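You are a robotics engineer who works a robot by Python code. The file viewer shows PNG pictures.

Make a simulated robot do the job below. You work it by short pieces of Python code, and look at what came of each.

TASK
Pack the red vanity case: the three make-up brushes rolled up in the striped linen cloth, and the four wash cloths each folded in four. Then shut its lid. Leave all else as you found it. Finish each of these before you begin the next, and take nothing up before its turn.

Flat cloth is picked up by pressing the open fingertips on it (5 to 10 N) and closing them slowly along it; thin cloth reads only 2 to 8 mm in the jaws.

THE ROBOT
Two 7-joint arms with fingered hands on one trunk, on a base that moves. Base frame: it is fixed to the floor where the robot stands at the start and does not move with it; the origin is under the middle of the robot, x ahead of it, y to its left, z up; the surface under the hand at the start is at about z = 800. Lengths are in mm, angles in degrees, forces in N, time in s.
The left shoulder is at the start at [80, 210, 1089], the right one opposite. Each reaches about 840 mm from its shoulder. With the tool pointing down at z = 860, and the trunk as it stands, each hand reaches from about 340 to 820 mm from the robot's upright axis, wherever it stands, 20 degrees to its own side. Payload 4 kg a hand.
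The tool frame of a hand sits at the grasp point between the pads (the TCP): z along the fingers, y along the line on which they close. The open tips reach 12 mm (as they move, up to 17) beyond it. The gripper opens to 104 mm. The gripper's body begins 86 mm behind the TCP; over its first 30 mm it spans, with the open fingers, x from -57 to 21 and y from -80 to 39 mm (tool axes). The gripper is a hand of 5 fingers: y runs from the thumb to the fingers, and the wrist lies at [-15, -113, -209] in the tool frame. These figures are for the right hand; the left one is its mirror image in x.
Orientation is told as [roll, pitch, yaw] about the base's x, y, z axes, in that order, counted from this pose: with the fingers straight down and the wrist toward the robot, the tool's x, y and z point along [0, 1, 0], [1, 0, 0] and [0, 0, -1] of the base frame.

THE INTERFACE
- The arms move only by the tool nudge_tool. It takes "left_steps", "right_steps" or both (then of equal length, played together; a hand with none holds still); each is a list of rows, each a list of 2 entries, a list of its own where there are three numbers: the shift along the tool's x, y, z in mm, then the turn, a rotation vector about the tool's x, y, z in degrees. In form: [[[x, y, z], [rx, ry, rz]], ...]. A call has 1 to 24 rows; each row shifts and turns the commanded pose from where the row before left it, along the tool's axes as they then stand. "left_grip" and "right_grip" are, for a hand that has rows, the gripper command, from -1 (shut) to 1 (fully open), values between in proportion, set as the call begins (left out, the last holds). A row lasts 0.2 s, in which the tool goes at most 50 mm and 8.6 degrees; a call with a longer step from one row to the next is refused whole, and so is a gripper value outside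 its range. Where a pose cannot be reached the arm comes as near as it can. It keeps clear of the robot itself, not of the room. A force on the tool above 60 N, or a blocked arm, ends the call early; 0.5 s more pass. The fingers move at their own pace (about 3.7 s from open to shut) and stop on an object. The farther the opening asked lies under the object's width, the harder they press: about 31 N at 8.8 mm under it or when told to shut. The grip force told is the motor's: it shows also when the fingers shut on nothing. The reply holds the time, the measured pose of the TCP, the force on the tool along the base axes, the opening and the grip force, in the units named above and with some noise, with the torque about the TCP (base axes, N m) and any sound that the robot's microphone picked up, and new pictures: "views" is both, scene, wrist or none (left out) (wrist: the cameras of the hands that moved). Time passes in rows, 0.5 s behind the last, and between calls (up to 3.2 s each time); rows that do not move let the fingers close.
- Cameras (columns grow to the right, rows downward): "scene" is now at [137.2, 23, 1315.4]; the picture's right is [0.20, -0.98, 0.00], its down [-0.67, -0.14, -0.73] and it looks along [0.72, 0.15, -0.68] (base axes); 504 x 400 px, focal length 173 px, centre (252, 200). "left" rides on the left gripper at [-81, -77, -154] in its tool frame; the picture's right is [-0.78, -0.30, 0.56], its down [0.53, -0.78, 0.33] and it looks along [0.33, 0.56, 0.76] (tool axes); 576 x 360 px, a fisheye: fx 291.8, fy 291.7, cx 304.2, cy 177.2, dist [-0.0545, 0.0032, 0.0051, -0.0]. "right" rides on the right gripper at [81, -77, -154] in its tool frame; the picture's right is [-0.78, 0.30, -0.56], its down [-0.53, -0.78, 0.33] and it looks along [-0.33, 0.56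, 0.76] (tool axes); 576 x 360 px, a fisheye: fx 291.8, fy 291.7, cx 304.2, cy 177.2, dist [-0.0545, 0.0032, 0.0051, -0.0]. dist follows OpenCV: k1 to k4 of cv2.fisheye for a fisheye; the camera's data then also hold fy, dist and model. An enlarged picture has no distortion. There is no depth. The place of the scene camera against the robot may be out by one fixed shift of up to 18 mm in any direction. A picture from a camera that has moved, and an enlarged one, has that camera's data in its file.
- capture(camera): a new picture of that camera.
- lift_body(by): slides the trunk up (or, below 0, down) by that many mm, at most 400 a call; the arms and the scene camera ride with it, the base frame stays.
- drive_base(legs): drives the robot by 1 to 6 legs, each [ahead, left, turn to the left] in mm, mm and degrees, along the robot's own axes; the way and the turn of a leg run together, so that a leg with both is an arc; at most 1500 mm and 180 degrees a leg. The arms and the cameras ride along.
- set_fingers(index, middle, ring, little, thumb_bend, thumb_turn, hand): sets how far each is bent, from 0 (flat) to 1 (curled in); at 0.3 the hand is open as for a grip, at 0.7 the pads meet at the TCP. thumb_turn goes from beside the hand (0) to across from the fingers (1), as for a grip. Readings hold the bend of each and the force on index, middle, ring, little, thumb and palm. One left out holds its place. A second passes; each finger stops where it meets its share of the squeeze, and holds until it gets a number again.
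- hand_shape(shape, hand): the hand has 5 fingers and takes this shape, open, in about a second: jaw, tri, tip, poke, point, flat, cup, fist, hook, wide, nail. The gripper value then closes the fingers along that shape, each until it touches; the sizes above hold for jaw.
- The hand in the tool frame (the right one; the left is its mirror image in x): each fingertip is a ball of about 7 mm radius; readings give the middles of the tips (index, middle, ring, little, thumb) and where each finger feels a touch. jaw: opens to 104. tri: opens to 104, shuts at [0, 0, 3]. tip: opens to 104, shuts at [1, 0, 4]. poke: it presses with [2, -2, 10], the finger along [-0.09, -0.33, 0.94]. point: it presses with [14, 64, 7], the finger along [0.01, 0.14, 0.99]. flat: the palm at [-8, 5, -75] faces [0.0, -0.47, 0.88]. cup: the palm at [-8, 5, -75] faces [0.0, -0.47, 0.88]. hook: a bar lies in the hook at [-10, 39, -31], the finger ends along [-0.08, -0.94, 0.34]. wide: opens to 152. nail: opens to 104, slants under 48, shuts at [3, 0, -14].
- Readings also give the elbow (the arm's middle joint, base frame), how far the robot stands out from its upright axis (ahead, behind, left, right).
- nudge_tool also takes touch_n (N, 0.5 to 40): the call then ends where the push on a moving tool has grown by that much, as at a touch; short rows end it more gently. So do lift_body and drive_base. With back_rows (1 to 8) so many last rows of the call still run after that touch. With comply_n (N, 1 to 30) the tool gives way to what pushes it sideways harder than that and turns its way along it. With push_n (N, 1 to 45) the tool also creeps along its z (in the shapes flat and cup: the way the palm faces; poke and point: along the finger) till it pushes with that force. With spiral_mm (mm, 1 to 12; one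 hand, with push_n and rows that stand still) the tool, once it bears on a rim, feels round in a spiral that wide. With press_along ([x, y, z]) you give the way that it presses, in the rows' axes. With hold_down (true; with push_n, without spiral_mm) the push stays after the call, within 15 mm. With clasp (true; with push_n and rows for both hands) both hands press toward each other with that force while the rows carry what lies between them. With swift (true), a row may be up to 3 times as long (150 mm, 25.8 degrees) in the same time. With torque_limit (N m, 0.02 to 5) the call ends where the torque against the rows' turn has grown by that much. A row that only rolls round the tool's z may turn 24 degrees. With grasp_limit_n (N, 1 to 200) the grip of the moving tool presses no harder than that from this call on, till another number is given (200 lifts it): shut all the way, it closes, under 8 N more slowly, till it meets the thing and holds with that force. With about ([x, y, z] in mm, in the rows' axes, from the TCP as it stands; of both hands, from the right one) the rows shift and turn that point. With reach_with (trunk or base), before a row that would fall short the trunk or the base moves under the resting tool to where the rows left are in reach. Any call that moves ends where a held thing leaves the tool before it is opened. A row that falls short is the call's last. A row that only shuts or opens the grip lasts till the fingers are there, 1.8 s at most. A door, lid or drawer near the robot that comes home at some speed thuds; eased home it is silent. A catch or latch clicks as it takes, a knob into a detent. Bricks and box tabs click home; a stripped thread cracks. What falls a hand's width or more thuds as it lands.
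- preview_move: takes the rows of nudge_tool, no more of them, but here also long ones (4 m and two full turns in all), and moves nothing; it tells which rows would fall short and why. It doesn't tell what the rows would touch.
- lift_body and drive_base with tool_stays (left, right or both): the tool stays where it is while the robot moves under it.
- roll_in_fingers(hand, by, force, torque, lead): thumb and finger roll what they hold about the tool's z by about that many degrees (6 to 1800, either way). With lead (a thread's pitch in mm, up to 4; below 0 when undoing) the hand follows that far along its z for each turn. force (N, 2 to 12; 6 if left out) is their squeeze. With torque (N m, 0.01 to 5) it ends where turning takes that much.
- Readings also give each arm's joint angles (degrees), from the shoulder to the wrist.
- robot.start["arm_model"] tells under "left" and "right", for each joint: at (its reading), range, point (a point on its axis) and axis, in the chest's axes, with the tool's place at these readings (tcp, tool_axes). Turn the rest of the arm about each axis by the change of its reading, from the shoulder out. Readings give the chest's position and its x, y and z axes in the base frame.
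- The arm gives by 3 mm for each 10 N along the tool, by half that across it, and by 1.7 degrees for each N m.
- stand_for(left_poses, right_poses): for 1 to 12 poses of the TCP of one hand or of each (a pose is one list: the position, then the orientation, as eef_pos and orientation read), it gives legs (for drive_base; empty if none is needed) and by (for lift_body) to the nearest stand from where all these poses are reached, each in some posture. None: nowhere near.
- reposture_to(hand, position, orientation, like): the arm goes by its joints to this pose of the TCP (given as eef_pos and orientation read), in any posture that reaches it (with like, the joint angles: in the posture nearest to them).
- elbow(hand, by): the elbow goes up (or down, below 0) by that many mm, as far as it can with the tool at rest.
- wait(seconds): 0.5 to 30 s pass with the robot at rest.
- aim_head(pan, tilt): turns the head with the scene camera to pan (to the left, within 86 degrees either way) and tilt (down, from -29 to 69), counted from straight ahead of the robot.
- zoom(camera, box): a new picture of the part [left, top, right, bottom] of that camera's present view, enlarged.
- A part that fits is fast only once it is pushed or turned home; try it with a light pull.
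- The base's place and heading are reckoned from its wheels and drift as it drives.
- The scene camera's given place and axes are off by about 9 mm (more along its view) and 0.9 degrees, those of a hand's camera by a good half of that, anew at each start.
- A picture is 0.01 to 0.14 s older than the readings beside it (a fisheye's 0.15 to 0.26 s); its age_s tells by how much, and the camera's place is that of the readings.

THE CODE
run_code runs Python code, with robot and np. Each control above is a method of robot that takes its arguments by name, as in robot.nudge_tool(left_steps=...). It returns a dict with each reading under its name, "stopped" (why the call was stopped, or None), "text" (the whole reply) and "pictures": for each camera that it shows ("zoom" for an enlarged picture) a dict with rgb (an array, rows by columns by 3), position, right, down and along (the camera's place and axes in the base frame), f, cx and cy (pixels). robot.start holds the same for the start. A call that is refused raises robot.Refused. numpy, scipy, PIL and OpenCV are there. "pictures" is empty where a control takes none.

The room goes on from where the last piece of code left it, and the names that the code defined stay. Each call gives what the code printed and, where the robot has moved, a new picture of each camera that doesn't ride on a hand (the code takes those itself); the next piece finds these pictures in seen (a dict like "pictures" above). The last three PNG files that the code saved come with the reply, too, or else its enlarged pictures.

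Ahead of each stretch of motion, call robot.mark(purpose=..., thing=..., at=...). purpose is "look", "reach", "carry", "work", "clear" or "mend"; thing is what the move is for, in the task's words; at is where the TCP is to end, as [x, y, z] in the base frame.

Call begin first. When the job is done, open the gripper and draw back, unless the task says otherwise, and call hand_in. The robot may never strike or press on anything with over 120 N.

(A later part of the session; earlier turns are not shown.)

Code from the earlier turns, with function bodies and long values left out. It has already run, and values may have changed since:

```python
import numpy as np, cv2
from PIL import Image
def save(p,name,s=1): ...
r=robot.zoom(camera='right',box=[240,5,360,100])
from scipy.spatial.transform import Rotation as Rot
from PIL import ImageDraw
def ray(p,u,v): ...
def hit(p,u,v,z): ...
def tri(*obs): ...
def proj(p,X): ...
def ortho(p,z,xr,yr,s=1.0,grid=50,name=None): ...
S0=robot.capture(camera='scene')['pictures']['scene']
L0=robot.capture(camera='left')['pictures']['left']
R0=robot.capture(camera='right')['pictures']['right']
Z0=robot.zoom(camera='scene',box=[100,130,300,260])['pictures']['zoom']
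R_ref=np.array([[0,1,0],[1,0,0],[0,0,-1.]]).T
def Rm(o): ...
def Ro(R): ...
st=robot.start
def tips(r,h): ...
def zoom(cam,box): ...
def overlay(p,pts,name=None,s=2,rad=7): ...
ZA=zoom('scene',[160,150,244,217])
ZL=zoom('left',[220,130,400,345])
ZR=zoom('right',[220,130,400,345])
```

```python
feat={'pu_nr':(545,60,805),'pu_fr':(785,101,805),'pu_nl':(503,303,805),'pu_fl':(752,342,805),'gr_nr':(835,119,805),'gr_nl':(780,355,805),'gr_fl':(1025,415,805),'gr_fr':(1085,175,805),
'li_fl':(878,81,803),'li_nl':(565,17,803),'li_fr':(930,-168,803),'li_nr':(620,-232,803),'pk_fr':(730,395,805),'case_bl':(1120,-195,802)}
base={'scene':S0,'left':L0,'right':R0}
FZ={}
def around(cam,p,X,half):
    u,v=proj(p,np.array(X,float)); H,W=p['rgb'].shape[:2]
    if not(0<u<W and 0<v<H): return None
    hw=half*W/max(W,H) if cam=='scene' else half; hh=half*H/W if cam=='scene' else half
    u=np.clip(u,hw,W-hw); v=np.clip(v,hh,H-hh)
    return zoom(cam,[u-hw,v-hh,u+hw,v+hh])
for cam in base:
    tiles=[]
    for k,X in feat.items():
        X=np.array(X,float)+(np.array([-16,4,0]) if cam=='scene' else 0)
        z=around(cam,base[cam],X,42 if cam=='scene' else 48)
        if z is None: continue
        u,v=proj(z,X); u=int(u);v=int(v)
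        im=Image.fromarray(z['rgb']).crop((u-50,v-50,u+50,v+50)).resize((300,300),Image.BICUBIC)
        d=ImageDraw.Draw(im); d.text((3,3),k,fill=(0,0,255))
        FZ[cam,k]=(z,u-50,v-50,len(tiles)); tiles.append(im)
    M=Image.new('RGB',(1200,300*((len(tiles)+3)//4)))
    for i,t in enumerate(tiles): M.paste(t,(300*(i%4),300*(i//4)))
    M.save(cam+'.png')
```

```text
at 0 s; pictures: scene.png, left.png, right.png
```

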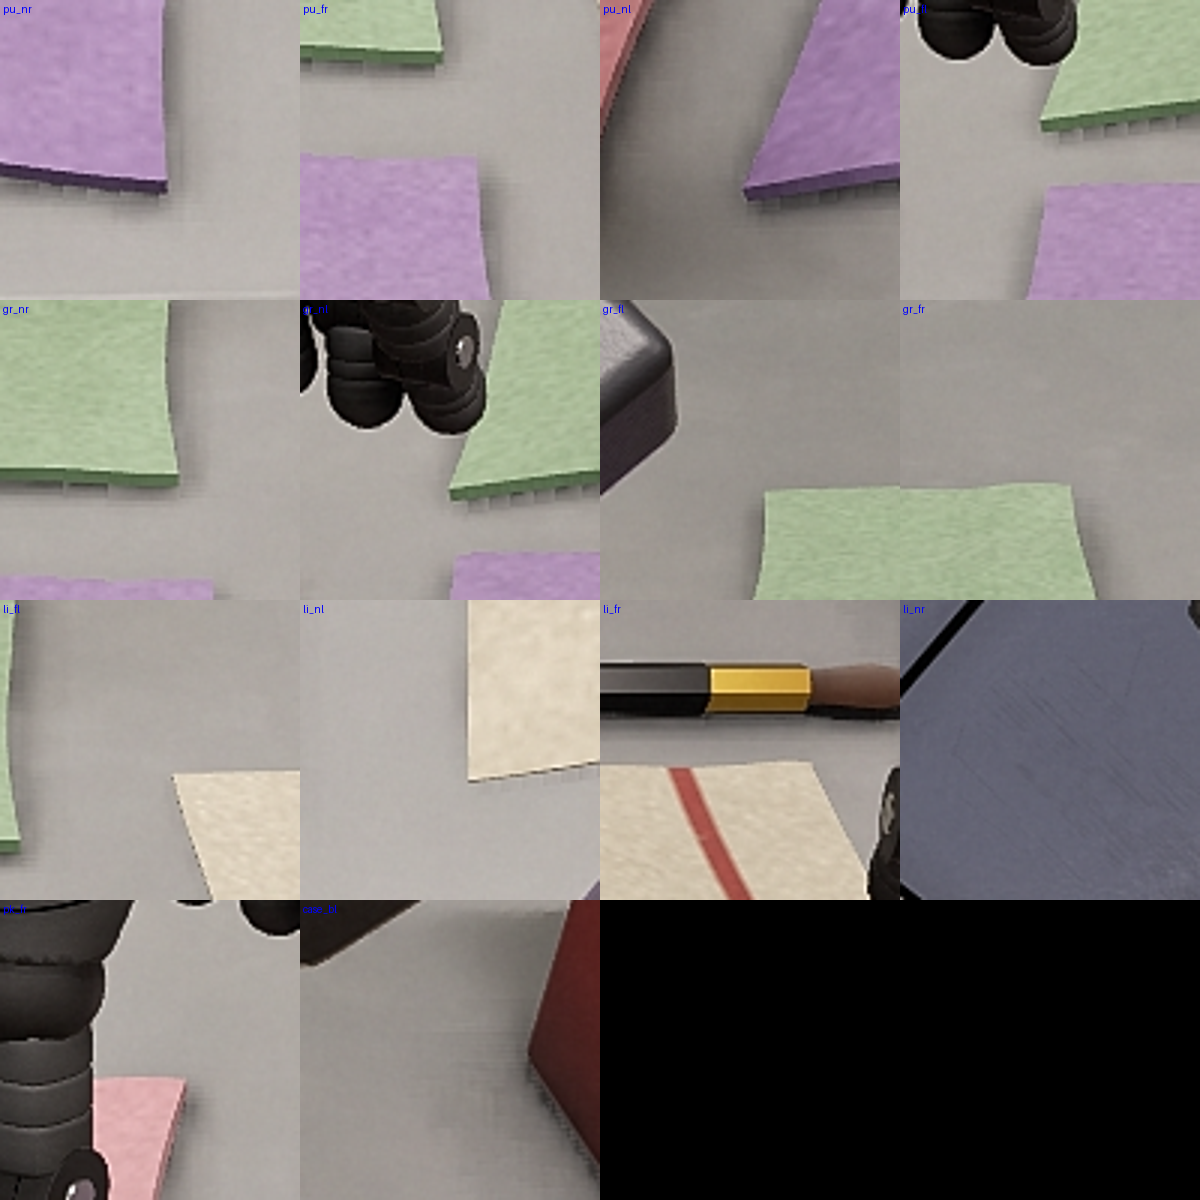

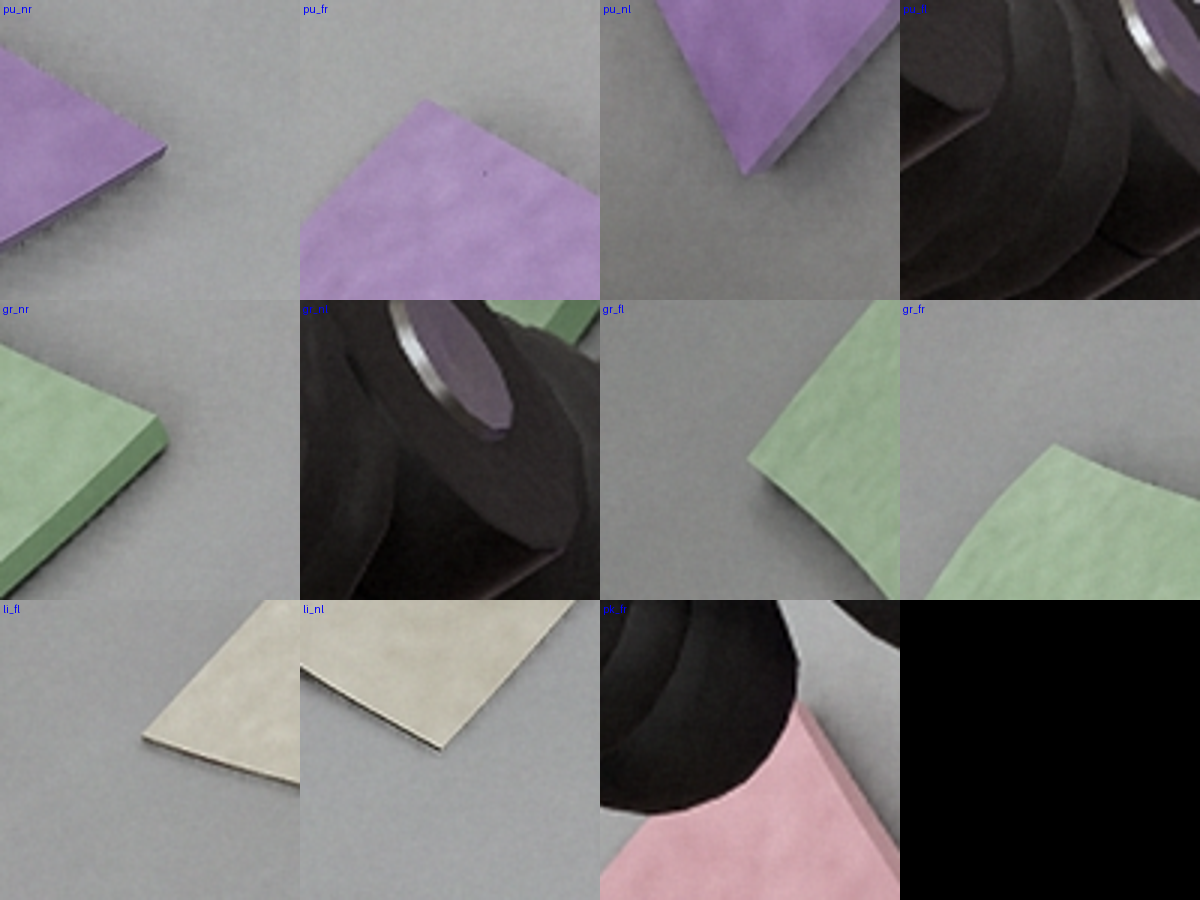

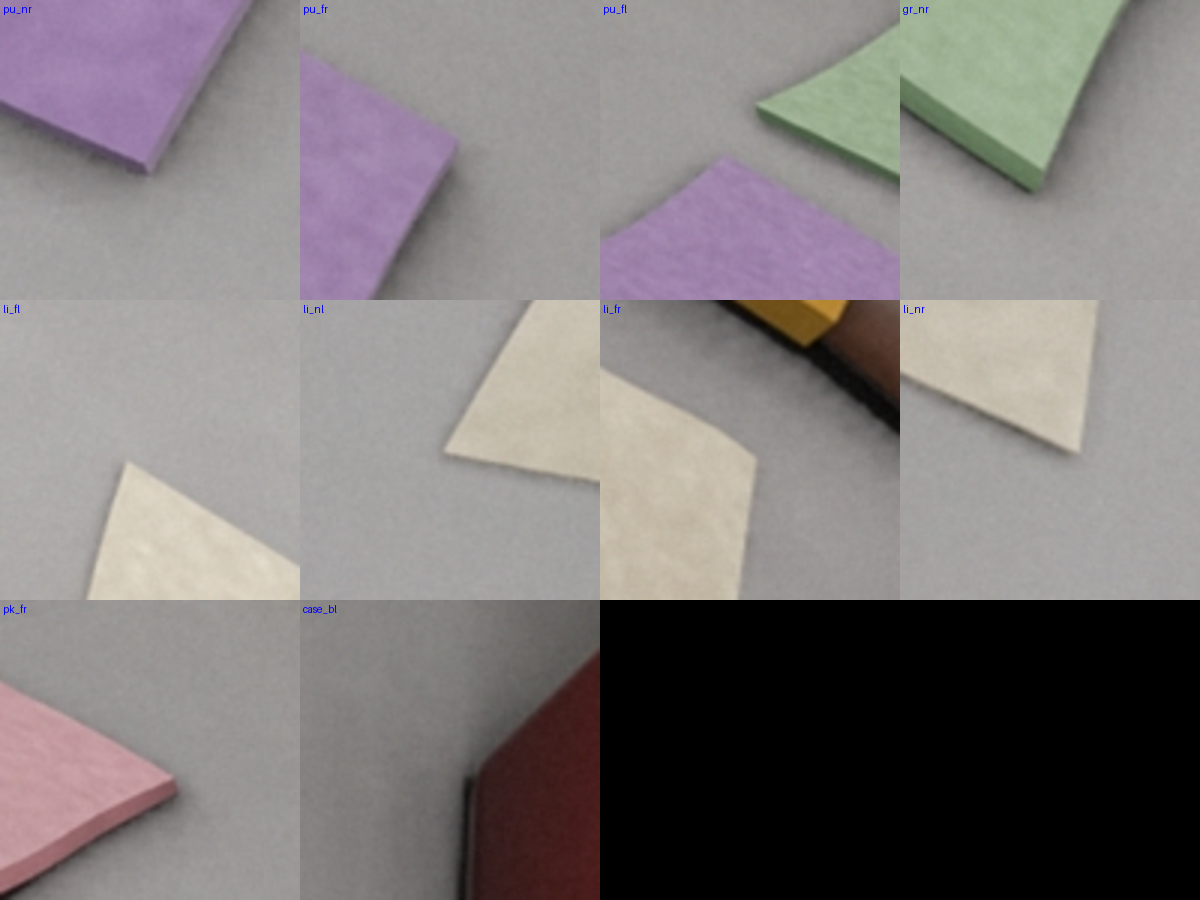

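```python
from scipy.optimize import least_squares
picks={'scene':{'pu_nr':(167,182),'pu_fr':(477,157),'pu_nl':(744,189),'pu_fl':(1046,186),'gr_nr':(179,474),'gr_nl':(450,490),'gr_fl':(765,491),'gr_fr':(1070,486),'li_fl':(173,774),'li_nl':(469,781),'li_fr':(810,762),'pk_fr':(184,1079),'case_bl':(528,1052)},
'left':{'pu_nr':(166,145),'pu_fr':(424,98),'pu_nl':(744,176),'gr_nr':(157,415),'gr_fl':(747,458),'gr_fr':(1054,443),'li_fl':(142,736),'li_nl':(442,748),'pk_fr':(797,705)},
'right':{'pu_nr':(148,165),'pu_fr':(459,139),'pu_fl':(722,155),'gr_nl':None,'gr_nr':(1046,172),'li_fl':(127,461),'li_nl':(444,451),'li_fr':(757,458),'li_nr':(1080,453),'pk_fr':(175,777),'case_bl':(477,772)}}
OBS=[]  # cam, pic, name, u, v
for cam in picks:
    for k,uv in picks[cam].items():
        if uv is None: continue
        z,u0,v0,i=FZ[cam,k]
        OBS.append((cam,z,k,u0+(uv[0]-300*(i%4))/3-0.5,v0+(uv[1]-300*(i//4))/3-0.5))
z,u0,v0,i=FZ['right','pu_fl']; OBS.append(('right',z,'gr_nl',u0+(755-600)/3-.5,v0+103/3-.5))
TL=tips(st,'left');TR=tips(st,'right')
KN=[('scene',ZA,TL[0],600/2,345/2,1.5),('scene',ZA,TL[1],545/2,341/2,1.5),('scene',ZA,TL[2],488/2,321/2,1.5),('scene',ZA,TL[4],383/2,622/2,2),
('left',ZL,TL[0],490/2,142/2,1),('left',ZL,TL[1],417/2,198/2,1),('left',ZL,TL[2],330/2,236/2,1),('left',ZL,TL[4],724/2,918/2,1.5),
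('right',ZR,TR[0],610/2,157/2,1),('right',ZR,TR[1],682/2,211/2,1),('right',ZR,TR[2],767/2,251/2,1),('right',ZR,TR[4],392/2,922/2,1.5)]
def corr(p,c):
    A=np.stack([p['right'],p['down'],p['along']],1); q=dict(p)
    q['position']=p['position']+A@c[:3]; B=A@Rot.from_rotvec(np.radians(c[3:])).as_matrix()
    q['right'],q['down'],q['along']=B.T; return q
cams=['scene','left','right']; names=list(feat)
def perr(p,u,v,X):
    o,d=ray(p,u,v); w=X-o; e=w-d*(w@d); return np.array([e@p['right'],e@p['down'],e@p['along']])
def res(x):
    C={c:x[6*i:6*i+6] for i,c in enumerate(cams)}; zt=x[18]; P=x[19:].reshape(-1,3); out=[]
    for cam,p,k,u,v in OBS: out+=list(perr(corr(p,C[cam]),u,v,P[names.index(k)])/0.5)
    for cam,p,X,u,v,s in KN: out+=list(perr(corr(p,C[cam]),u,v,X)/s)
    for k,X in zip(names,P): out.append((X[2]-zt-(1.5 if k[:2]=='li' else 1 if k[:2]=='ca' else 5))/1.0)
    out+=list(C['scene']/[12,12,12,.7,.7,.7])+list(C['left']/[3,3,4,.4,.4,.4])+list(C['right']/[3,3,4,.4,.4,.4]); out.append((zt-800)/6)
    return np.array(out)
sol=least_squares(res,np.r_[np.zeros(18),800,np.array(list(feat.values())).ravel()])
CAL={c:sol.x[6*i:6*i+6] for i,c in enumerate(cams)}
print({c:v.round(2) for c,v in CAL.items()},sol.x[18],sol.cost); 
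print(np.sqrt(np.diag(np.linalg.inv(sol.jac.T@sol.jac)))[:19].round(2))
PF=dict(zip(names,sol.x[19:].reshape(-1,3))); 
for k in PF: print(k,PF[k].round(1))
```

```text
{'scene': array([12.68, -7.37, 17.59,  0.72, -0.98,  0.14]), 'left': array([-2.6 , -0.46,  0.37, -0.5 , -0.13,  0.13]), 'right': array([-0.67, -1.28, -5.75,  0.07,  0.32,  0.15])} 799.9440286076908 15.314546563178437
[2.19 1.9  1.65 0.17 0.19 0.15 0.95 0.89 1.55 0.19 0.2  0.16 0.88 1.01
 1.53 0.21 0.17 0.12 2.71]
pu_nr [544.7  62.8 805.1]
pu_fr [793.2 104.7 805.1]
pu_nl [500.7 308.8 804.8]
pu_fl [748.  350.2 805.2]
gr_nr [837.8 121.4 804.9]
gr_nl [775.6 363.2 805.1]
gr_fl [1021.3  421.9  805. ]
gr_fr [1081.   180.2  805. ]
li_fl [882.   85.8 801.3]
li_nl [566.5  20.6 801.2]
li_fr [ 940.2 -171.5  801.3]
li_nr [ 623.8 -237.2  801.4]
pk_fr [732.1 394.8 804.8]
case_bl [1138.1 -205.6  800.9]
at 0 s; pictures: none, as the robot has not moved
```

```python
def Z(cam,box): return corr(zoom(cam,box),CAL[cam])
def cap(cam): return corr(robot.capture(camera=cam)['pictures'][cam],CAL[cam])
Zs=corr(Z0,CAL['scene']); Sc=corr(S0,CAL['scene'])
e1=hit(Zs,10,317,800); e2=hit(Zs,430,310,800); e3=hit(Sc,500,234,800)
print(e1,e2,e3, np.degrees(np.arctan2(e3[0]-e1[0],-(e3[1]-e1[1]))))
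Ra=Z('right',[340,10,520,200]); Rb=Z('right',[435,130,505,190]); Sb=Z('scene',[260,120,380,215]); Sd=Z('scene',[354,100,504,220])
print('lid back-left',tri((Ra,278/2,324/2),(Sb,620/2,75/2)))
print('lid front-right',tri((Ra,748/2,1030/2),(Sd,727/2,360/2)))
print('box front-right top',tri((Ra,720/2,1038/2),(Sd,700/2,380/2)))
print('bottom front right',hit(Sd,522/2,593/2,800))
print('back edge',hit(Sb,0,211/2,800),hit(Sb,370/2,206/2,800),hit(Zs,300,76,800))
print('right edge',hit(Sd,600/2,503/2,800),hit(Sd,1000/2,768/2,800))
print('left edge',hit(Zs,10,317,800),hit(Zs,150,127,800))
```

```text
[392.09217136 603.68556021 800.        ] [522.0502124   32.44479221 800.        ] [ 705.03255641 -756.20005976  800.        ] 12.959434691842477
lid back-left (array([1147.5, -205.4,  973.8]), [0.2, 0.2])
lid front-right (array([ 954.4, -665.6,  973.6]), [1.4, 1.4])
box front-right top (array([ 943.6, -652.1,  964.1]), [0.8, 0.8])
bottom front right [ 945.54856946 -657.22633458  800.        ]
back edge [1261.29863774  203.74410033  800.        ] [1325.1556453   -87.04746932  800.        ] [1198.27087326  473.48401544  800.        ]
right edge [1080.99082705 -772.56365393  800.        ] [ 814.00433033 -839.38510543  800.        ]
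left edge [392.09217136 603.68556021 800.        ] [885.2496539  715.74808593 800.        ]
at 0 s; pictures: 054_zoom.png, 055_zoom.png, 056_zoom.png
```

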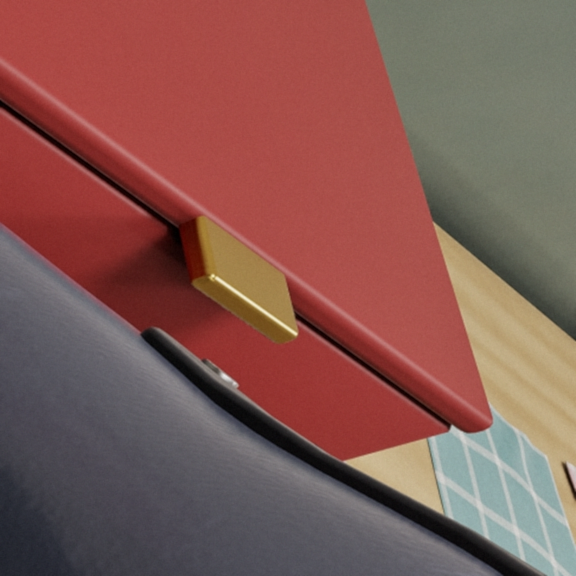

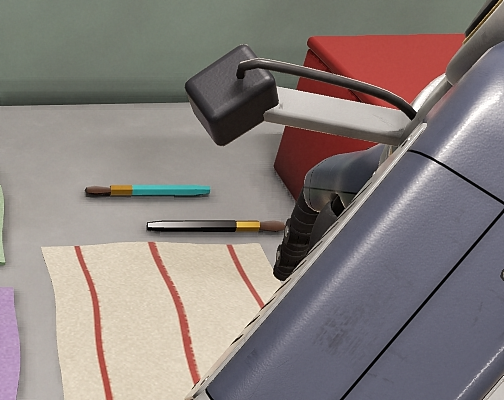

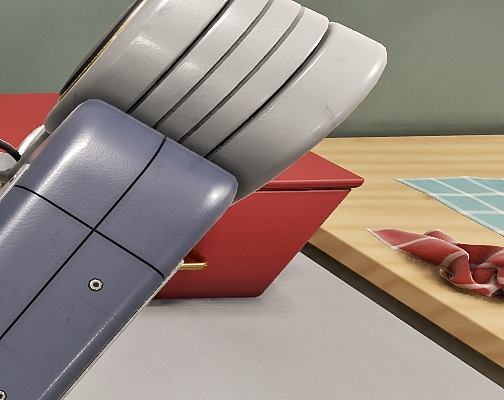

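```python
TH=12.9; RT=Rot.from_euler('z',TH,degrees=True).as_matrix()
def T2B(X): return np.asarray(X,float)@RT.T
def B2T(X): return np.asarray(X,float)@RT
def inT(p):
    q=dict(p)
    for k in('position','right','down','along'): q[k]=B2T(p[k])
    return q
def ZT(cam,box): return inT(Z(cam,box))
def capT(cam): return inT(cap(cam))
for k in PF: print(k,B2T(PF[k]).round(0))
for n,X in dict(e1=e1,e2=e2,e3=e3).items(): print(n,B2T(X).round())
print('back',B2T([1325,-87,800]).round(),'right',B2T([1081,-772,800]).round())
RaT=inT(Ra);RbT=inT(Rb);SdT=inT(Sd)
for n,uv in dict(bl=(278,324),fl=(325,727),fr=(748,1030),br=(642,670)).items(): print('lid',n,hit(RaT,uv[0]/2,uv[1]/2,975).round())
for uv in [(405,435),(425,555),(595,668),(565,548)]: print('tab',hit(RbT,uv[0]/2,uv[1]/2,974).round(),hit(RbT,uv[0]/2,uv[1]/2,970).round())
print('box bottom',B2T([945.5,-657,800]).round())
Zw=ZT('scene',[100,110,340,260])
ortho(Zw,803,(480,1300),(-450,540),1.1,name='a.png')
ortho(RaT,974,(650,1150),(-900,-350),2,name='b.png')
ortho(inT(Sc),800,(300,1500),(-1700,600),0.55,100,name='c.png')
```

```text
pu_nr [545. -60. 805.]
pu_fr [797. -75. 805.]
pu_nl [557. 189. 805.]
pu_fl [807. 174. 805.]
gr_nr [844. -69. 805.]
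gr_nl [837. 181. 805.]
gr_fl [1090.  183.  805.]
gr_fr [1094.  -66.  805.]
li_fl [ 879. -113.  801.]
li_nl [ 557. -106.  801.]
li_fr [ 878. -377.  801.]
li_nr [ 555. -370.  801.]
pk_fr [802. 221. 805.]
case_bl [1063. -454.  801.]
e1 [517. 501. 800.]
e2 [516. -85. 800.]
e3 [ 518. -895.  800.]
back [1272. -381.  800.] right [ 881. -994.  800.]
lid bl [1069. -454.  975.]
lid fl [ 772. -455.  975.]
lid fr [ 782. -861.  975.]
lid br [1084. -868.  975.]
tab [ 775. -632.  974.] [ 782. -642.  970.]
tab [ 748. -629.  974.] [ 755. -639.  970.]
tab [ 750. -689.  974.] [ 757. -700.  970.]
tab [ 777. -688.  974.] [ 784. -699.  970.]
box bottom [ 775. -852.  800.]
at 0 s; pictures: a.png, b.png, c.png
```

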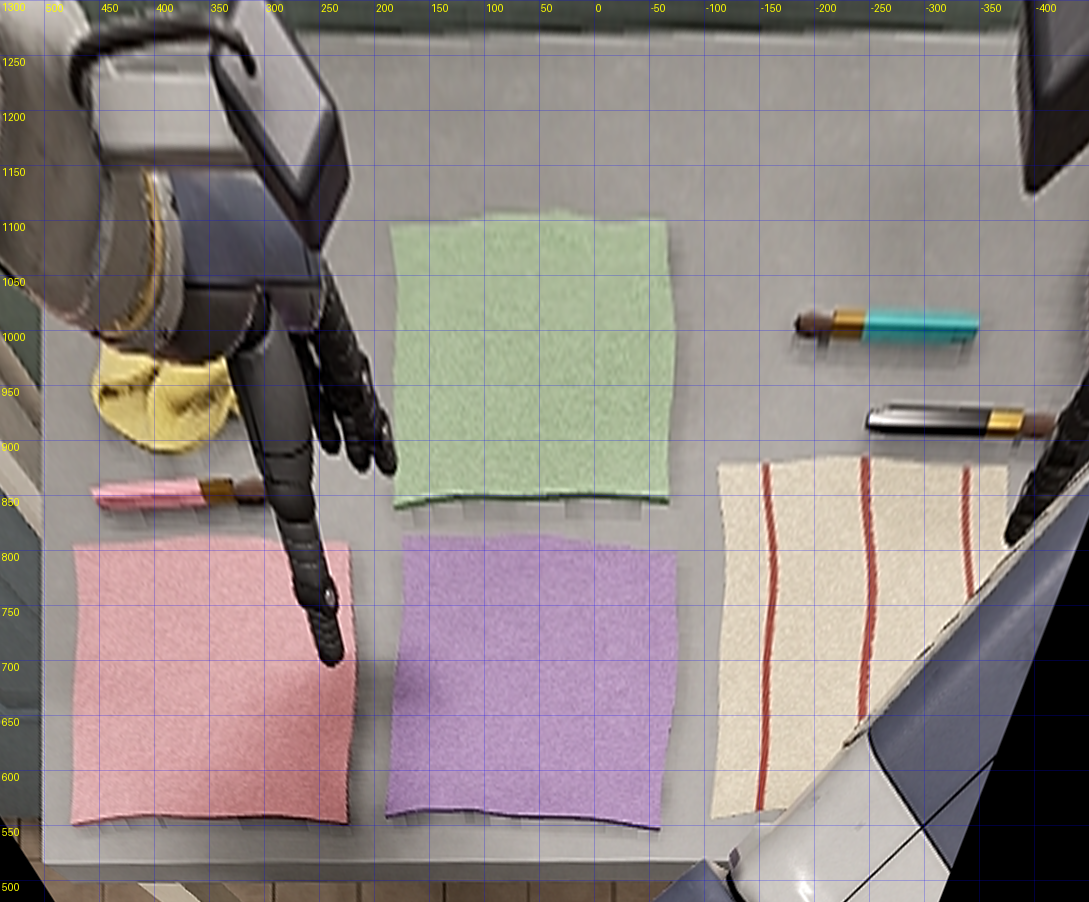

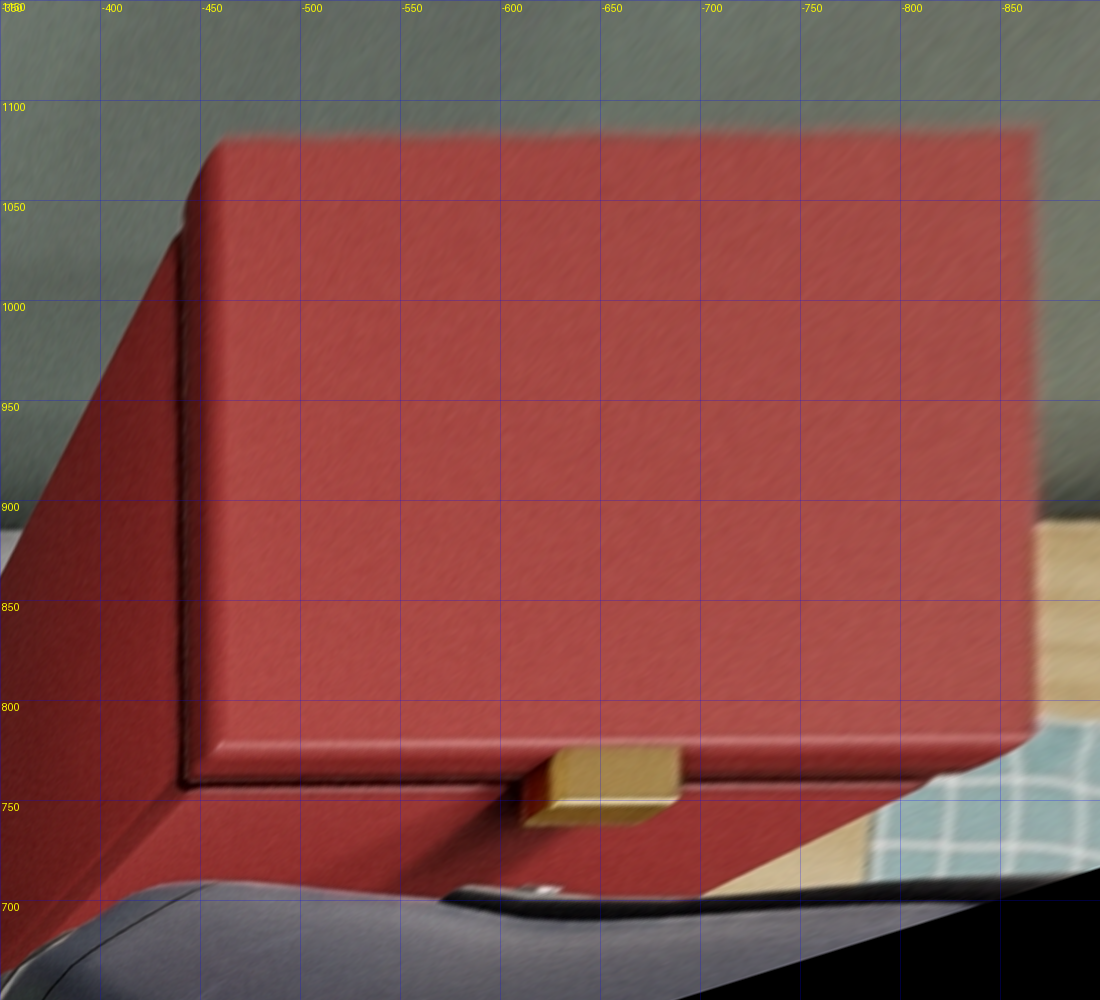

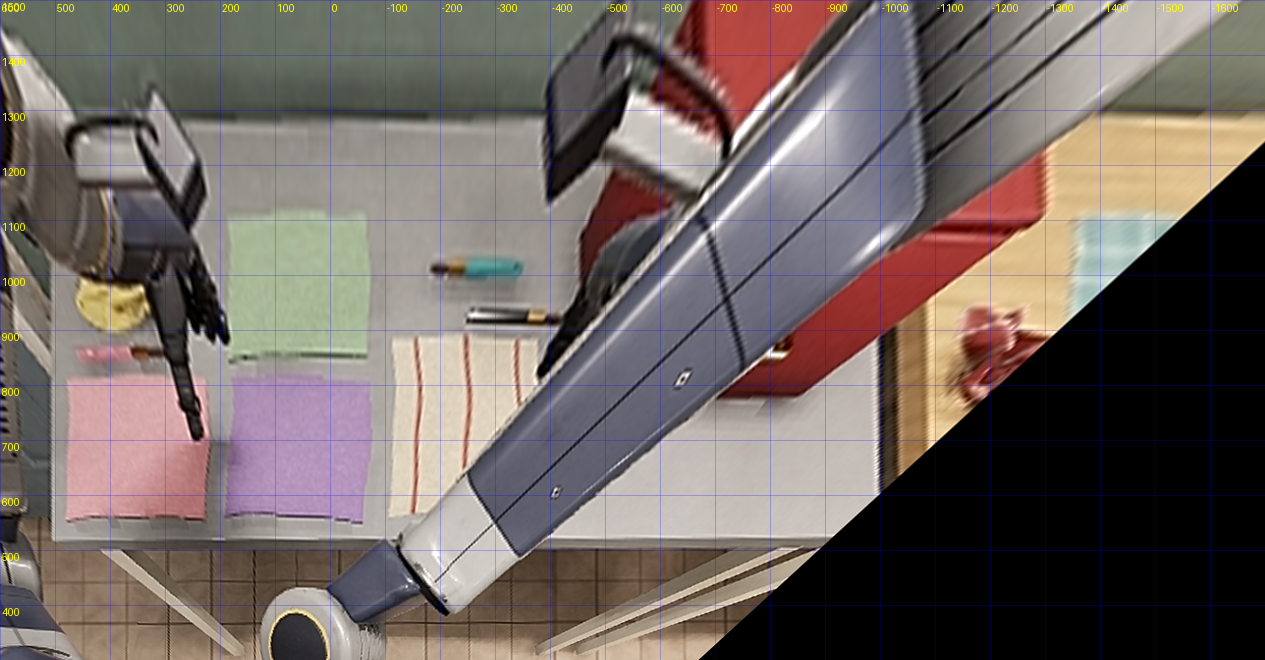

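```python
AM=robot.start['arm_model']
def fk(h,q):
    m=AM[h]; R=np.eye(3); t=np.zeros(3); pts=[]; axs=[]
    for i in range(7):
        p=R@np.array(m['point'][i])+t; a=R@np.array(m['axis'][i]); a/=np.linalg.norm(a); pts.append(p); axs.append(a)
        Q=Rot.from_rotvec(a*np.radians(q[i]-m['at'][i])).as_matrix(); R=Q@R; t=Q@(t-p)+p
    return R@np.array(m['tcp'])+t, R@np.array(m['tool_axes']).T, np.array(pts), np.array(axs)
def ik(h,P,R,q0,qpref=None,it=80,margin=3):
    # P,R in chest frame
    q=np.array(q0,float); rg=np.array(AM[h]['range']); lo=rg[:,0]+margin; hi=rg[:,1]-margin
    qp=np.array(q0 if qpref is None else qpref,float)
    for k in range(it):
        p,Rq,pts,axs=fk(h,q); e=np.r_[P-p,200*Rot.from_matrix(R@Rq.T).as_rotvec()]
        J=np.vstack([np.cross(axs,p-pts).T,200*axs.T])*np.pi/180
        act=np.ones(7,bool)
        for _ in range(3):
            Ja=J*act; Jp=Ja.T@np.linalg.inv(Ja@Ja.T+0.02*np.eye(6))
            dq=Jp@e+((np.eye(7)-Jp@Ja)@((qp-q)*act)*0.1 if k<it-15 else 0)
            bad=((q<=lo+1e-6)&(dq<0))|((q>=hi-1e-6)&(dq>0))
            if not bad.any(): break
            act&=~bad
        dq*=min(1,15/max(abs(dq).max(),1e-9)); q=np.clip(q+dq,lo,hi)
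    p,Rq,pts,axs=fk(h,q)
    return q,np.linalg.norm(P-p),np.degrees(np.linalg.norm(Rot.from_matrix(R@Rq.T).as_rotvec())),pts
QL=[50.5,75.8,-53.2,99.6,55.9,-97.4,31.3]
np.set_printoptions(suppress=True,linewidth=170,precision=1)
print(fk('right',QL)[0],Ro(fk('right',QL)[1]),fk('right',QL)[2][3]); print(fk('left',QL)[0])
for lift in (0,100,200):
  print('lift',lift)
  for x in (300,350,400,500,600,700,750,800,850):
    row=[]
    for y in (-300,-100,0,100):
        q,ep,er,pts=ik('right',np.array([x,y,810-1089-lift]),Rm([0,0,0]),QL)
        row.append(f"{y}:{'ok ' if ep<1 and er<.5 else 'NO '} q6={q[5]:.0f} el z={pts[3][2]+1089+lift:.0f}")
    print(x,row)
print(hit(corr(R0,CAL['right']),80,308,250),hit(corr(R0,CAL['right']),80,308,350))
print(tri((corr(R0,CAL['right']),80,308),(corr(L0,CAL['left']),1063/2,621/2)),tri((corr(R0,CAL['right']),80,308),(corr(L0,CAL['left']),1145/2,568/2)))
```

```text
[ 527.1 -261.2 -106.1] [-0.  -0.3 -0.1] [ 248.1 -443.6  -85. ]
[ 527.2  258.5 -105.3]
lift 0
300 ['-300:ok  q6=-35 el z=1167', '-100:ok  q6=-110 el z=898', '0:ok  q6=-112 el z=986', '100:ok  q6=-112 el z=987']
350 ['-300:ok  q6=-99 el z=794', '-100:ok  q6=-104 el z=895', '0:ok  q6=-112 el z=909', '100:ok  q6=-112 el z=926']
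400 ['-300:ok  q6=-76 el z=906', '-100:ok  q6=-99 el z=895', '0:ok  q6=-106 el z=905', '100:ok  q6=-106 el z=930']
500 ['-300:ok  q6=-77 el z=897', '-100:ok  q6=-89 el z=911', '0:ok  q6=-92 el z=928', '100:ok  q6=-92 el z=953']
600 ['-300:ok  q6=-70 el z=927', '-100:ok  q6=-78 el z=940', '0:ok  q6=-79 el z=958', '100:ok  q6=-77 el z=983']
700 ['-300:ok  q6=-61 el z=970', '-100:ok  q6=-65 el z=980', '0:ok  q6=-64 el z=999', '100:ok  q6=-56 el z=1035']
750 ['-300:ok  q6=-54 el z=1002', '-100:ok  q6=-56 el z=1009', '0:ok  q6=-51 el z=1038', '100:NO  q6=-47 el z=1036']
800 ['-300:NO  q6=-44 el z=1031', '-100:NO  q6=-45 el z=1034', '0:NO  q6=-43 el z=1034', '100:NO  q6=-40 el z=1031']
850 ['-300:NO  q6=-37 el z=1026', '-100:NO  q6=-37 el z=1029', '0:NO  q6=-36 el z=1028', '100:NO  q6=-34 el z=1027']
lift 100
300 ['-300:ok  q6=-37 el z=1157', '-100:ok  q6=-90 el z=1007', '0:ok  q6=-103 el z=954', '100:ok  q6=-105 el z=960']
350 ['-300:ok  q6=-46 el z=1083', '-100:ok  q6=-85 el z=994', '0:ok  q6=-96 el z=956', '100:ok  q6=-99 el z=970']
400 ['-300:ok  q6=-54 el z=1022', '-100:ok  q6=-81 el z=978', '0:ok  q6=-91 el z=959', '100:ok  q6=-93 el z=981']
500 ['-300:ok  q6=-61 el z=972', '-100:ok  q6=-75 el z=967', '0:ok  q6=-80 el z=981', '100:ok  q6=-80 el z=1008']
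600 ['-300:ok  q6=-57 el z=990', '-100:ok  q6=-65 el z=997', '0:ok  q6=-67 el z=1015', '100:ok  q6=-65 el z=1043']
700 ['-300:ok  q6=-48 el z=1036', '-100:ok  q6=-52 el z=1043', '0:ok  q6=-50 el z=1064', '100:NO  q6=-43 el z=1091']
750 ['-300:ok  q6=-40 el z=1076', '-100:ok  q6=-41 el z=1080', '0:NO  q6=-38 el z=1089', '100:NO  q6=-36 el z=1089']
800 ['-300:NO  q6=-32 el z=1082', '-100:NO  q6=-33 el z=1086', '0:NO  q6=-32 el z=1087', '100:NO  q6=-31 el z=1087']
850 ['-300:NO  q6=-26 el z=1081', '-100:NO  q6=-27 el z=1084', '0:NO  q6=-27 el z=1085', '100:NO  q6=-26 el z=1086']
lift 200
300 ['-300:NO  q6=-33 el z=1175', '-100:NO  q6=-78 el z=1107', '0:ok  q6=-86 el z=1045', '100:ok  q6=-90 el z=1032']
350 ['-300:ok  q6=-34 el z=1138', '-100:ok  q6=-70 el z=1080', '0:ok  q6=-80 el z=1041', '100:ok  q6=-84 el z=1041']
400 ['-300:ok  q6=-39 el z=1097', '-100:ok  q6=-65 el z=1064', '0:ok  q6=-75 el z=1035', '100:ok  q6=-78 el z=1052']
500 ['-300:ok  q6=-45 el z=1052', '-100:ok  q6=-59 el z=1036', '0:ok  q6=-65 el z=1050', '100:ok  q6=-66 el z=1079']
600 ['-300:ok  q6=-42 el z=1066', '-100:ok  q6=-50 el z=1068', '0:ok  q6=-52 el z=1088', '100:ok  q6=-49 el z=1121']
700 ['-300:ok  q6=-31 el z=1118', '-100:ok  q6=-34 el z=1125', '0:NO  q6=-31 el z=1143', '100:NO  q6=-31 el z=1146']
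750 ['-300:NO  q6=-25 el z=1136', '-100:NO  q6=-25 el z=1141', '0:NO  q6=-26 el z=1144', '100:NO  q6=-26 el z=1147']
800 ['-300:NO  q6=-20 el z=1138', '-100:NO  q6=-21 el z=1143', '0:NO  q6=-22 el z=1146', '100:NO  q6=-22 el z=1149']
850 ['-300:NO  q6=-16 el z=1141', '-100:NO  q6=-18 el z=1145', '0:NO  q6=-19 el z=1148', '100:NO  q6=-22 el z=1153']
[266.5  85.2 250. ] [285.   73.2 350. ]
(array([281.8,  77. , 314.9]), [3.3, 3.3]) (array([345.1,  36.5, 650.8]), [4.3, 4.3])
at 0 s; pictures: none, as the robot has not moved
```

```python
from scipy.spatial.transform import Slerp
from scipy.interpolate import CubicSpline, PchipInterpolator
S=dict(robot.start)
OFF=np.zeros(3)   # drift correction: true T = reckoned T + OFF
def poseB(P,o): return list(T2B(np.asarray(P,float)-OFF).round(1))+list(Ro(RT@Rm(o)).round(2))
def cur(h): return B2T(S[h+'_eef_pos'])+OFF, RT.T@Rm(S[h+'_orientation'])
def inT(p):
    q=dict(p)
    for k in('position','right','down','along'): q[k]=B2T(p[k])
    q['position']=q['position']+OFF
    return q
def tipsT(h):
    P,R=cur(h); return P+np.array(S[h+'_fingertips'])@R.T
def baseT():
    x,y,a=S['robot x, y, heading']; p=B2T([x,y,0])+OFF; return np.array([p[0],p[1],a-TH])
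def show(hs=('left','right')):
    for h in hs:
        P,R=cur(h); print(h,P.round(1),Ro(R).round(1),'open',S[h+'_opening'],'gf',S[h+'_gripper_force'],'F',B2T(S[h+'_ft_force']).round(1),'ff',S[h+'_finger forces'],'q',np.round(S[h+'_joint angles']).astype(int).tolist(),'el',B2T(S[h+'_elbow']).round())
    print('t',S['time_s'],'base',baseT().round(1),'chest z',S['chest position'][2],'stopped',S.get('stopped'))
def upd(r):
    global S
    S={**S,**r}
    for k in r:
        if 'sound' in k or 'heard' in k: print('SOUND',k,r[k])
    if r.get('stopped'): print('STOP:',r['stopped'])
    return r
def plan(h,wps,start=None):
    # wps: list of (P,o); returns dense smooth path + cumulative cost
    P0,R0_=cur(h) if start is None else start
    Ps=[P0]+[np.array(w[0],float) for w in wps]; Rs=[R0_]
    for w in wps: Rs.append(Rs[-1] if w[1] is None else (Rm(w[1]) if np.ndim(w[1])==1 else w[1]))
    return np.array(Ps),Rs
def seglen(Ps,Rs,v,w):
    return np.array([max(np.linalg.norm(Ps[i+1]-Ps[i])/v,np.degrees(Rot.from_matrix(Rs[i+1]@Rs[i].T).magnitude())/w,1e-3) for i in range(len(Ps)-1)])
def sample(paths,v,w,n=None,ease=True,lin=False):
    same=len({len(p[0]) for p in paths.values()})==1
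    L={h:seglen(*p,v,w) for h,p in paths.items()}
    if same:
        m=np.max(list(L.values()),0); L={h:m for h in L}
    tot=max(l.sum() for l in L.values())
    if n is None: n=max(1,int(np.ceil(tot+(1.0 if ease and tot>2 else 0))))
    wts=np.ones(n)
    if ease and n>3: wts[0]=.55; wts[-1]=.45
    s=np.r_[0,np.cumsum(wts)]/wts.sum(); out={}
    for h,(Ps,Rs) in paths.items():
        t=np.r_[0,np.cumsum(L[h])]/L[h].sum(); s=np.clip(s,0,1); t[-1]=1
        PP=np.stack([np.interp(s,t,Ps[:,k]) for k in range(3)],1) if lin or len(Ps)==2 else PchipInterpolator(t,Ps)(s)
        out[h]=(PP,Slerp(t,Rot.from_matrix(np.array(Rs)))(s).as_matrix())
    return out
def torows(PP,RR):
    return [[(RR[i].T@(PP[i+1]-PP[i])).round(3).tolist(),np.degrees(Rot.from_matrix(RR[i].T@RR[i+1]).as_rotvec()).round(3).tolist()] for i in range(len(PP)-1)]
def mkrows(left=None,right=None,v=40,w=7,n=None,ease=True,lin=False):
    paths={h:plan(h,x) for h,x in (('left',left),('right',right)) if x is not None}
    while True:
        sm=sample(paths,v,w,n,ease,lin); rows={h:torows(*sm[h]) for h in sm}
        if all(np.linalg.norm(a)<=49.5 and np.linalg.norm(b)<=8.5 for r in rows.values() for a,b in r): return rows
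        n=len(next(iter(rows.values())))+1
def preview(left=None,right=None,**kw):
    rows=mkrows(left,right,**kw)
    if len(next(iter(rows.values())))>24: rows=mkrows(left,right,v=1e4,w=1e4,n=24) if False else {h:torows(*sample({h:plan(h,x)},40,7,24)[h]) for h,x in (('left',left),('right',right)) if x is not None}
    r=robot.preview_move(**{h+'_steps':x for h,x in rows.items()}); print(r['text'][:900]); return r
def gv(mm): return float(np.clip(mm/52.-1,-1,1))
def go(left=None,right=None,lg=None,rg=None,v=40,w=7,n=None,ease=True,lin=False,pad=0,**kw):
    rows=mkrows(left,right,v,w,n,ease,lin)
    for h in rows: rows[h]+= [[[0,0,0],[0,0,0]]]*pad
    N=len(next(iter(rows.values())))
    for i in range(0,N,24):
        a={h+'_steps':x[i:i+24] for h,x in rows.items()}
        if lg is not None and i==0: a['left_grip']=gv(lg)
        if rg is not None and i==0: a['right_grip']=gv(rg)
        r=upd(robot.nudge_tool(**a,**kw))
        if r.get('stopped'): break
    return r
def still(hs,n=1,lg=None,rg=None,**kw):
    a={h+'_steps':[[[0,0,0],[0,0,0]]]*n for h in hs}
    if lg is not None: a['left_grip']=gv(lg)
    if rg is not None: a['right_grip']=gv(rg)
    return upd(robot.nudge_tool(**a,**kw))
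def mark(p,t,P): robot.mark(purpose=p,thing=t,at=[float(x) for x in T2B(np.asarray(P,float)-OFF).round()])
def leg_to(x,y,a=0):
    b=baseT(); d=Rot.from_euler('z',-b[2],degrees=True).apply([x-b[0],y-b[1],0]); return d[:2],a-b[2]
Lp=[poseB([848,375,812],[0,0,0]),poseB([570,-128,812],[0,0,-10]),poseB([865,-128,812],[0,0,-10]),poseB([980,-128,830],[0,-20,-10])]
Rp=[poseB([1000,-270,812],[0,-10,0]),poseB([915,-325,812],[0,0,0]),poseB([570,-352,812],[0,0,10]),poseB([865,-352,812],[0,0,10]),poseB([980,-352,830],[0,-20,10])]
f=lambda L:[[float(x) for x in p] for p in L]
r=robot.stand_for(left_poses=f(Lp),right_poses=f(Rp)); print(r['text'])
r=robot.stand_for(left_poses=f(Lp[1:]),right_poses=f(Rp[1:])); print(r['text'])
r=robot.stand_for(left_poses=f(Lp[:1]),right_poses=f(Rp[:2])); print(r['text'])
show()
```

```text
legs: [[375.0, 75.0, 0.0]]
by: 100.0
legs: [[375.0, 0.0, 0.0]]
by: 100.0
legs: [[375.0, 0.0, 0.0]]
by: 0.0
left [577.2 135.  980.4] [  0.   -0.1 -12.9] open 103.7 gf 0.0 F [0. 0. 0.] ff [0.0, 0.1, 0.0, 0.0, 0.1, 0.1] q [50, 76, -53, 100, 56, -97, 31] el [ 343.  375. 1004.]
right [ 479.7 -224.1 1020.4] [  0.    0.  -12.9] open 103.7 gf 0.1 F [0. 0. 0.] ff [0.0, 0.0, 0.0, 0.0, 0.0, 0.0] q [-56, 85, 53, 99, -66, -97, -32] el [ 239.   -9. 1049.]
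t 0.0 base [  2.5   2.1 -13. ] chest z 1089.1 stopped None
at 0 s; pictures: scene
```

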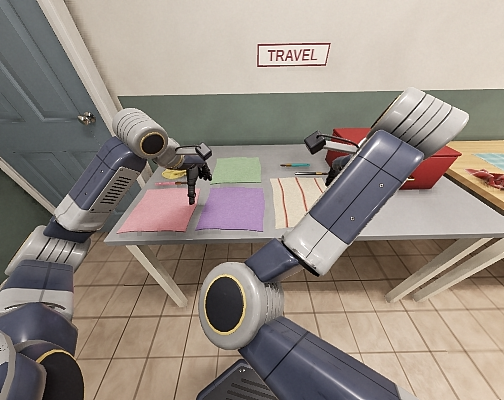

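```python
def chk(h,P,o,b,lift,q0=None,pr=True):
    Rb=Rot.from_euler('z',b[2],degrees=True).as_matrix()
    Pc=Rb.T@(np.array(P,float)-[b[0],b[1],1089+lift])-[3,0,0]; R=Rb.T@(Rm(o) if np.ndim(o)==1 else o)
    q,ep,er,pts=ik(h,Pc,R,QL if q0 is None else q0,QL)
    W=pts@Rb.T+[b[0],b[1],1089+lift]
    if pr: print(h[0],np.round(P),np.round(o) if np.ndim(o)==1 else '', 'OK' if ep<1 and er<.5 else f'NO {ep:.0f} {er:.0f}',q.round().astype(int),'el',W[3].round(),'wr',W[5].round())
    return q,ep,er,W
for b,lift in (((240,-170,0),50),((200,-240,0),50)):
    print(b,lift)
    for P,o in (([848,375,812],[0,0,0]),([570,-128,812],[0,0,-10]),([865,-128,812],[0,0,-10]),([1000,-128,830],[0,-20,-10])): chk('left',P,o,b,lift)
    for P,o in (([1000,-270,812],[0,-10,0]),([915,-325,812],[0,0,0]),([570,-352,812],[0,0,10]),([865,-352,812],[0,0,10]),([1000,-352,830],[0,-20,10])): chk('right',P,o,b,lift)
q,ep,er,pts=ik('right',np.array([680,-130,960-1089.]),Rm([0,-10,0]),QL); print(q,ep,er)
q0=np.array(S['right_joint angles'])
for s in np.linspace(0,1,6):
    p,R,pts,_=fk('right',q0+(q-q0)*s); print((p+[0,0,1089]).round(),(pts[3]+[0,0,1089]).round())
```

```text
(240, -170, 0) 50
l [848 375 812] [0 0 0] OK [ 55  65 -50  37  62 -59 -33] el [ 459.  265. 1001.] wr [ 732.  390. 1021.]
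l [ 570 -128  812] [  0   0 -10] OK [  40   46 -110  128    7  -95   74] el [473. 194. 935.] wr [ 458.  -93. 1021.]
l [ 865 -128  812] [  0   0 -10] OK [ 17  60 -71  69  32 -65  40] el [556. 131. 983.] wr [ 753.  -93. 1021.]
l [1000 -128  830] [  0 -20 -10] OK [  7  63 -66  43  22 -35  40] el [578.  90. 998.] wr [824. -82. 988.]
r [1000 -270  812] [  0 -10   0] OK [  7  67 -67  36  31 -44  39] el [ 587. -432. 1017.] wr [ 849. -285.  998.]
r [ 915 -325  812] [0 0 0] OK [ 24  62 -68  61  35 -62  35] el [ 548. -504.  991.] wr [ 799. -340. 1021.]
r [ 570 -352  812] [ 0  0 10] OK [  88   60 -125  137   17  -67   54] el [ 311. -648. 1000.] wr [ 458. -386. 1021.]
r [ 865 -352  812] [ 0  0 10] OK [ 37  56 -70  75  39 -63  21] el [ 503. -545.  968.] wr [ 753. -386. 1021.]
r [1000 -352  830] [  0 -20  10] OK [ 25  61 -64  49  39 -32  15] el [ 543. -505.  984.] wr [ 824. -398.  988.]
(200, -240, 0) 50
l [848 375 812] [0 0 0] NO 16 5 [ 44  76 -40   5  69 -50 -53] el [ 475.  178. 1054.] wr [ 709.  364. 1019.]
l [ 570 -128  812] [  0   0 -10] OK [  62   50 -111  128   15  -81   59] el [371. 186. 955.] wr [ 458.  -93. 1021.]
l [ 865 -128  812] [  0   0 -10] OK [ 22  61 -68  62  39 -60  27] el [511.  83. 989.] wr [ 753.  -94. 1021.]
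l [1000 -128  830] [  0 -20 -10] OK [  8  67 -63  30  41 -27  18] el [ 545.   26. 1015.] wr [824. -82. 988.]
r [1000 -270  812] [  0 -10   0] NO 9 2 [-14  75 -67   5  40 -32  34] el [ 561. -401. 1054.] wr [ 834. -290.  996.]
r [ 915 -325  812] [0 0 0] OK [  8  68 -66  42  37 -57  37] el [ 548. -505. 1019.] wr [ 799. -340. 1021.]
r [ 570 -352  812] [ 0  0 10] OK [  61   50 -111  128   15  -82   60] el [ 374. -667.  953.] wr [ 458. -386. 1021.]
r [ 865 -352  812] [ 0  0 10] OK [ 22  61 -68  62  39 -60  27] el [ 512. -564.  989.] wr [ 753. -386. 1021.]
r [1000 -352  830] [  0 -20  10] OK [  8  67 -63  29  41 -27  18] el [ 545. -507. 1015.] wr [ 824. -398.  988.]
[ 22.7  78.9 -61.2  71.6  38.9 -76.3  39. ] 1.7053025658242404e-13 3.631332303601959e-14
[ 512. -114. 1023.] [ 232.   43. 1050.]
[ 584. -127. 1164.] [ 298.  -14. 1039.]
[ 613.  -96. 1249.] [ 345.  -88. 1030.]
[ 642.  -54. 1231.] [ 368. -173. 1025.]
[ 676.  -56. 1119.] [ 366. -260. 1023.]
[ 680. -130.  960.] [ 340. -341. 1023.]
at 0 s; pictures: none, as the robot has not moved
```

```python
mark('reach','teal make-up brush',[925,-285,1010])
q,ep,er,pts=ik('right',np.array([680,-115,960-1089.]),Rm([0,-10,0]),QL)
try:
    r=upd(robot.reposture_to(hand='right',position=[683,-113,960],orientation=[0,-10,0],like=[float(x) for x in q])); print(r['text'])
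except robot.Refused as e: print('refused',e)
show()
```

```text
time_s: 4.5
left_eef_pos: [532.7, 259.9, 980.7]
left_orientation: [0.0, 0.0, 0.0]
left_ft_force: [0.8, -2.4, 0.1]
left_torque: [0.57, 0.27, 0.15]
left_opening: 103.7
left_gripper_force: 0.0
left_shape: jaw
left_bend: [0.3, 0.3, 0.3, 0.3, 0.3, 0.97]
left_finger forces: [0.1, 0.0, 0.0, 0.1, 0.0, 0.0]
left_fingertips: [[-6.4, 58.2, 3.4], [10.9, 59.7, 3.7], [28.1, 59.2, -0.4], [42.6, 56.7, -18.8], [-0.1, -59.5, 1.9]]
left_joint angles: [50.5, 75.9, -53.1, 99.6, 56.1, -97.5, 31.3]
left_elbow: [251.0, 442.0, 1004.0]
right_eef_pos: [683.2, -112.3, 960.3]
right_orientation: [0.1, -10.1, 0.0]
right_ft_force: [-1.2, 0.6, 0.6]
right_torque: [-0.03, 0.01, 0.01]
right_opening: 103.7
right_gripper_force: 0.1
right_shape: jaw
right_bend: [0.3, 0.3, 0.3, 0.3, 0.3, 0.97]
right_finger forces: [0.1, 0.0, 0.0, 0.0, 0.0, 0.0]
right_fingertips: [[6.4, 57.4, 2.3], [-11.6, 60.3, 3.7], [-28.6, 59.6, 0.5], [-42.7, 57.0, -19.4], [-0.7, -60.0, 2.0]]
right_joint angles: [20.0, 77.8, -58.5, 71.8, 35.8, -78.4, 39.4]
right_elbow: [348.0, -325.0, 1015.0]
trunk travel left (down, up): [-464.0, 376.0]
robot x, y, heading: [2.0, 2.6, -0.1]
stands out: [760.0, 270.0, 520.0, 400.0]
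chest position: [3.4, 0.6, 1088.7]
chest axes: [[1.0, 0.0, -0.0031], [0.0, 1.0, -0.0005], [0.0031, 0.0005, 1.0]]
head pan, tilt: [11.6, 42.6]
left [577.3 134.4 980.7] [  0.    0.  -12.9] open 103.7 gf 0.0 F [ 0.2 -2.5  0.1] ff [0.1, 0.0, 0.0, 0.1, 0.0, 0.0] q [50, 76, -53, 100, 56, -98, 31] el [ 343.  375. 1004.]
right [ 640.9 -262.   960.3] [  0.1 -10.1 -12.9] open 103.7 gf 0.1 F [-1.   0.9  0.6] ff [0.1, 0.0, 0.0, 0.0, 0.0, 0.0] q [20, 78, -58, 72, 36, -78, 39] el [ 267. -394. 1015.]
t 4.5 base [  2.5   2.1 -13. ] chest z 1088.7 stopped None
at 4 s; pictures: scene
```

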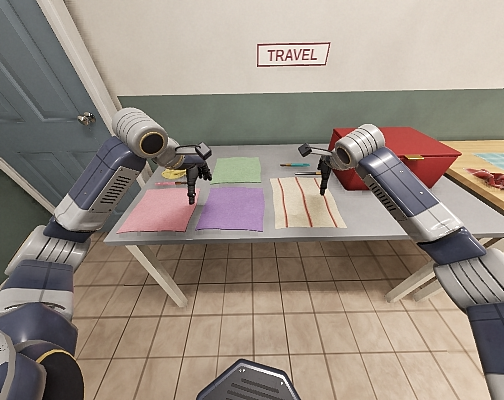

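```python
REF1=ZT('scene',[320,110,470,229]); save(REF1,'a.png',2)
REF2=ZT('scene',[420,130,504,215]); save(REF2,'b.png',2)
R1=capT('right'); ortho(R1,802,(500,1200),(-600,250),1.3,name='c.png')
```

```text
at 4 s; pictures: a.png, b.png, c.png
```

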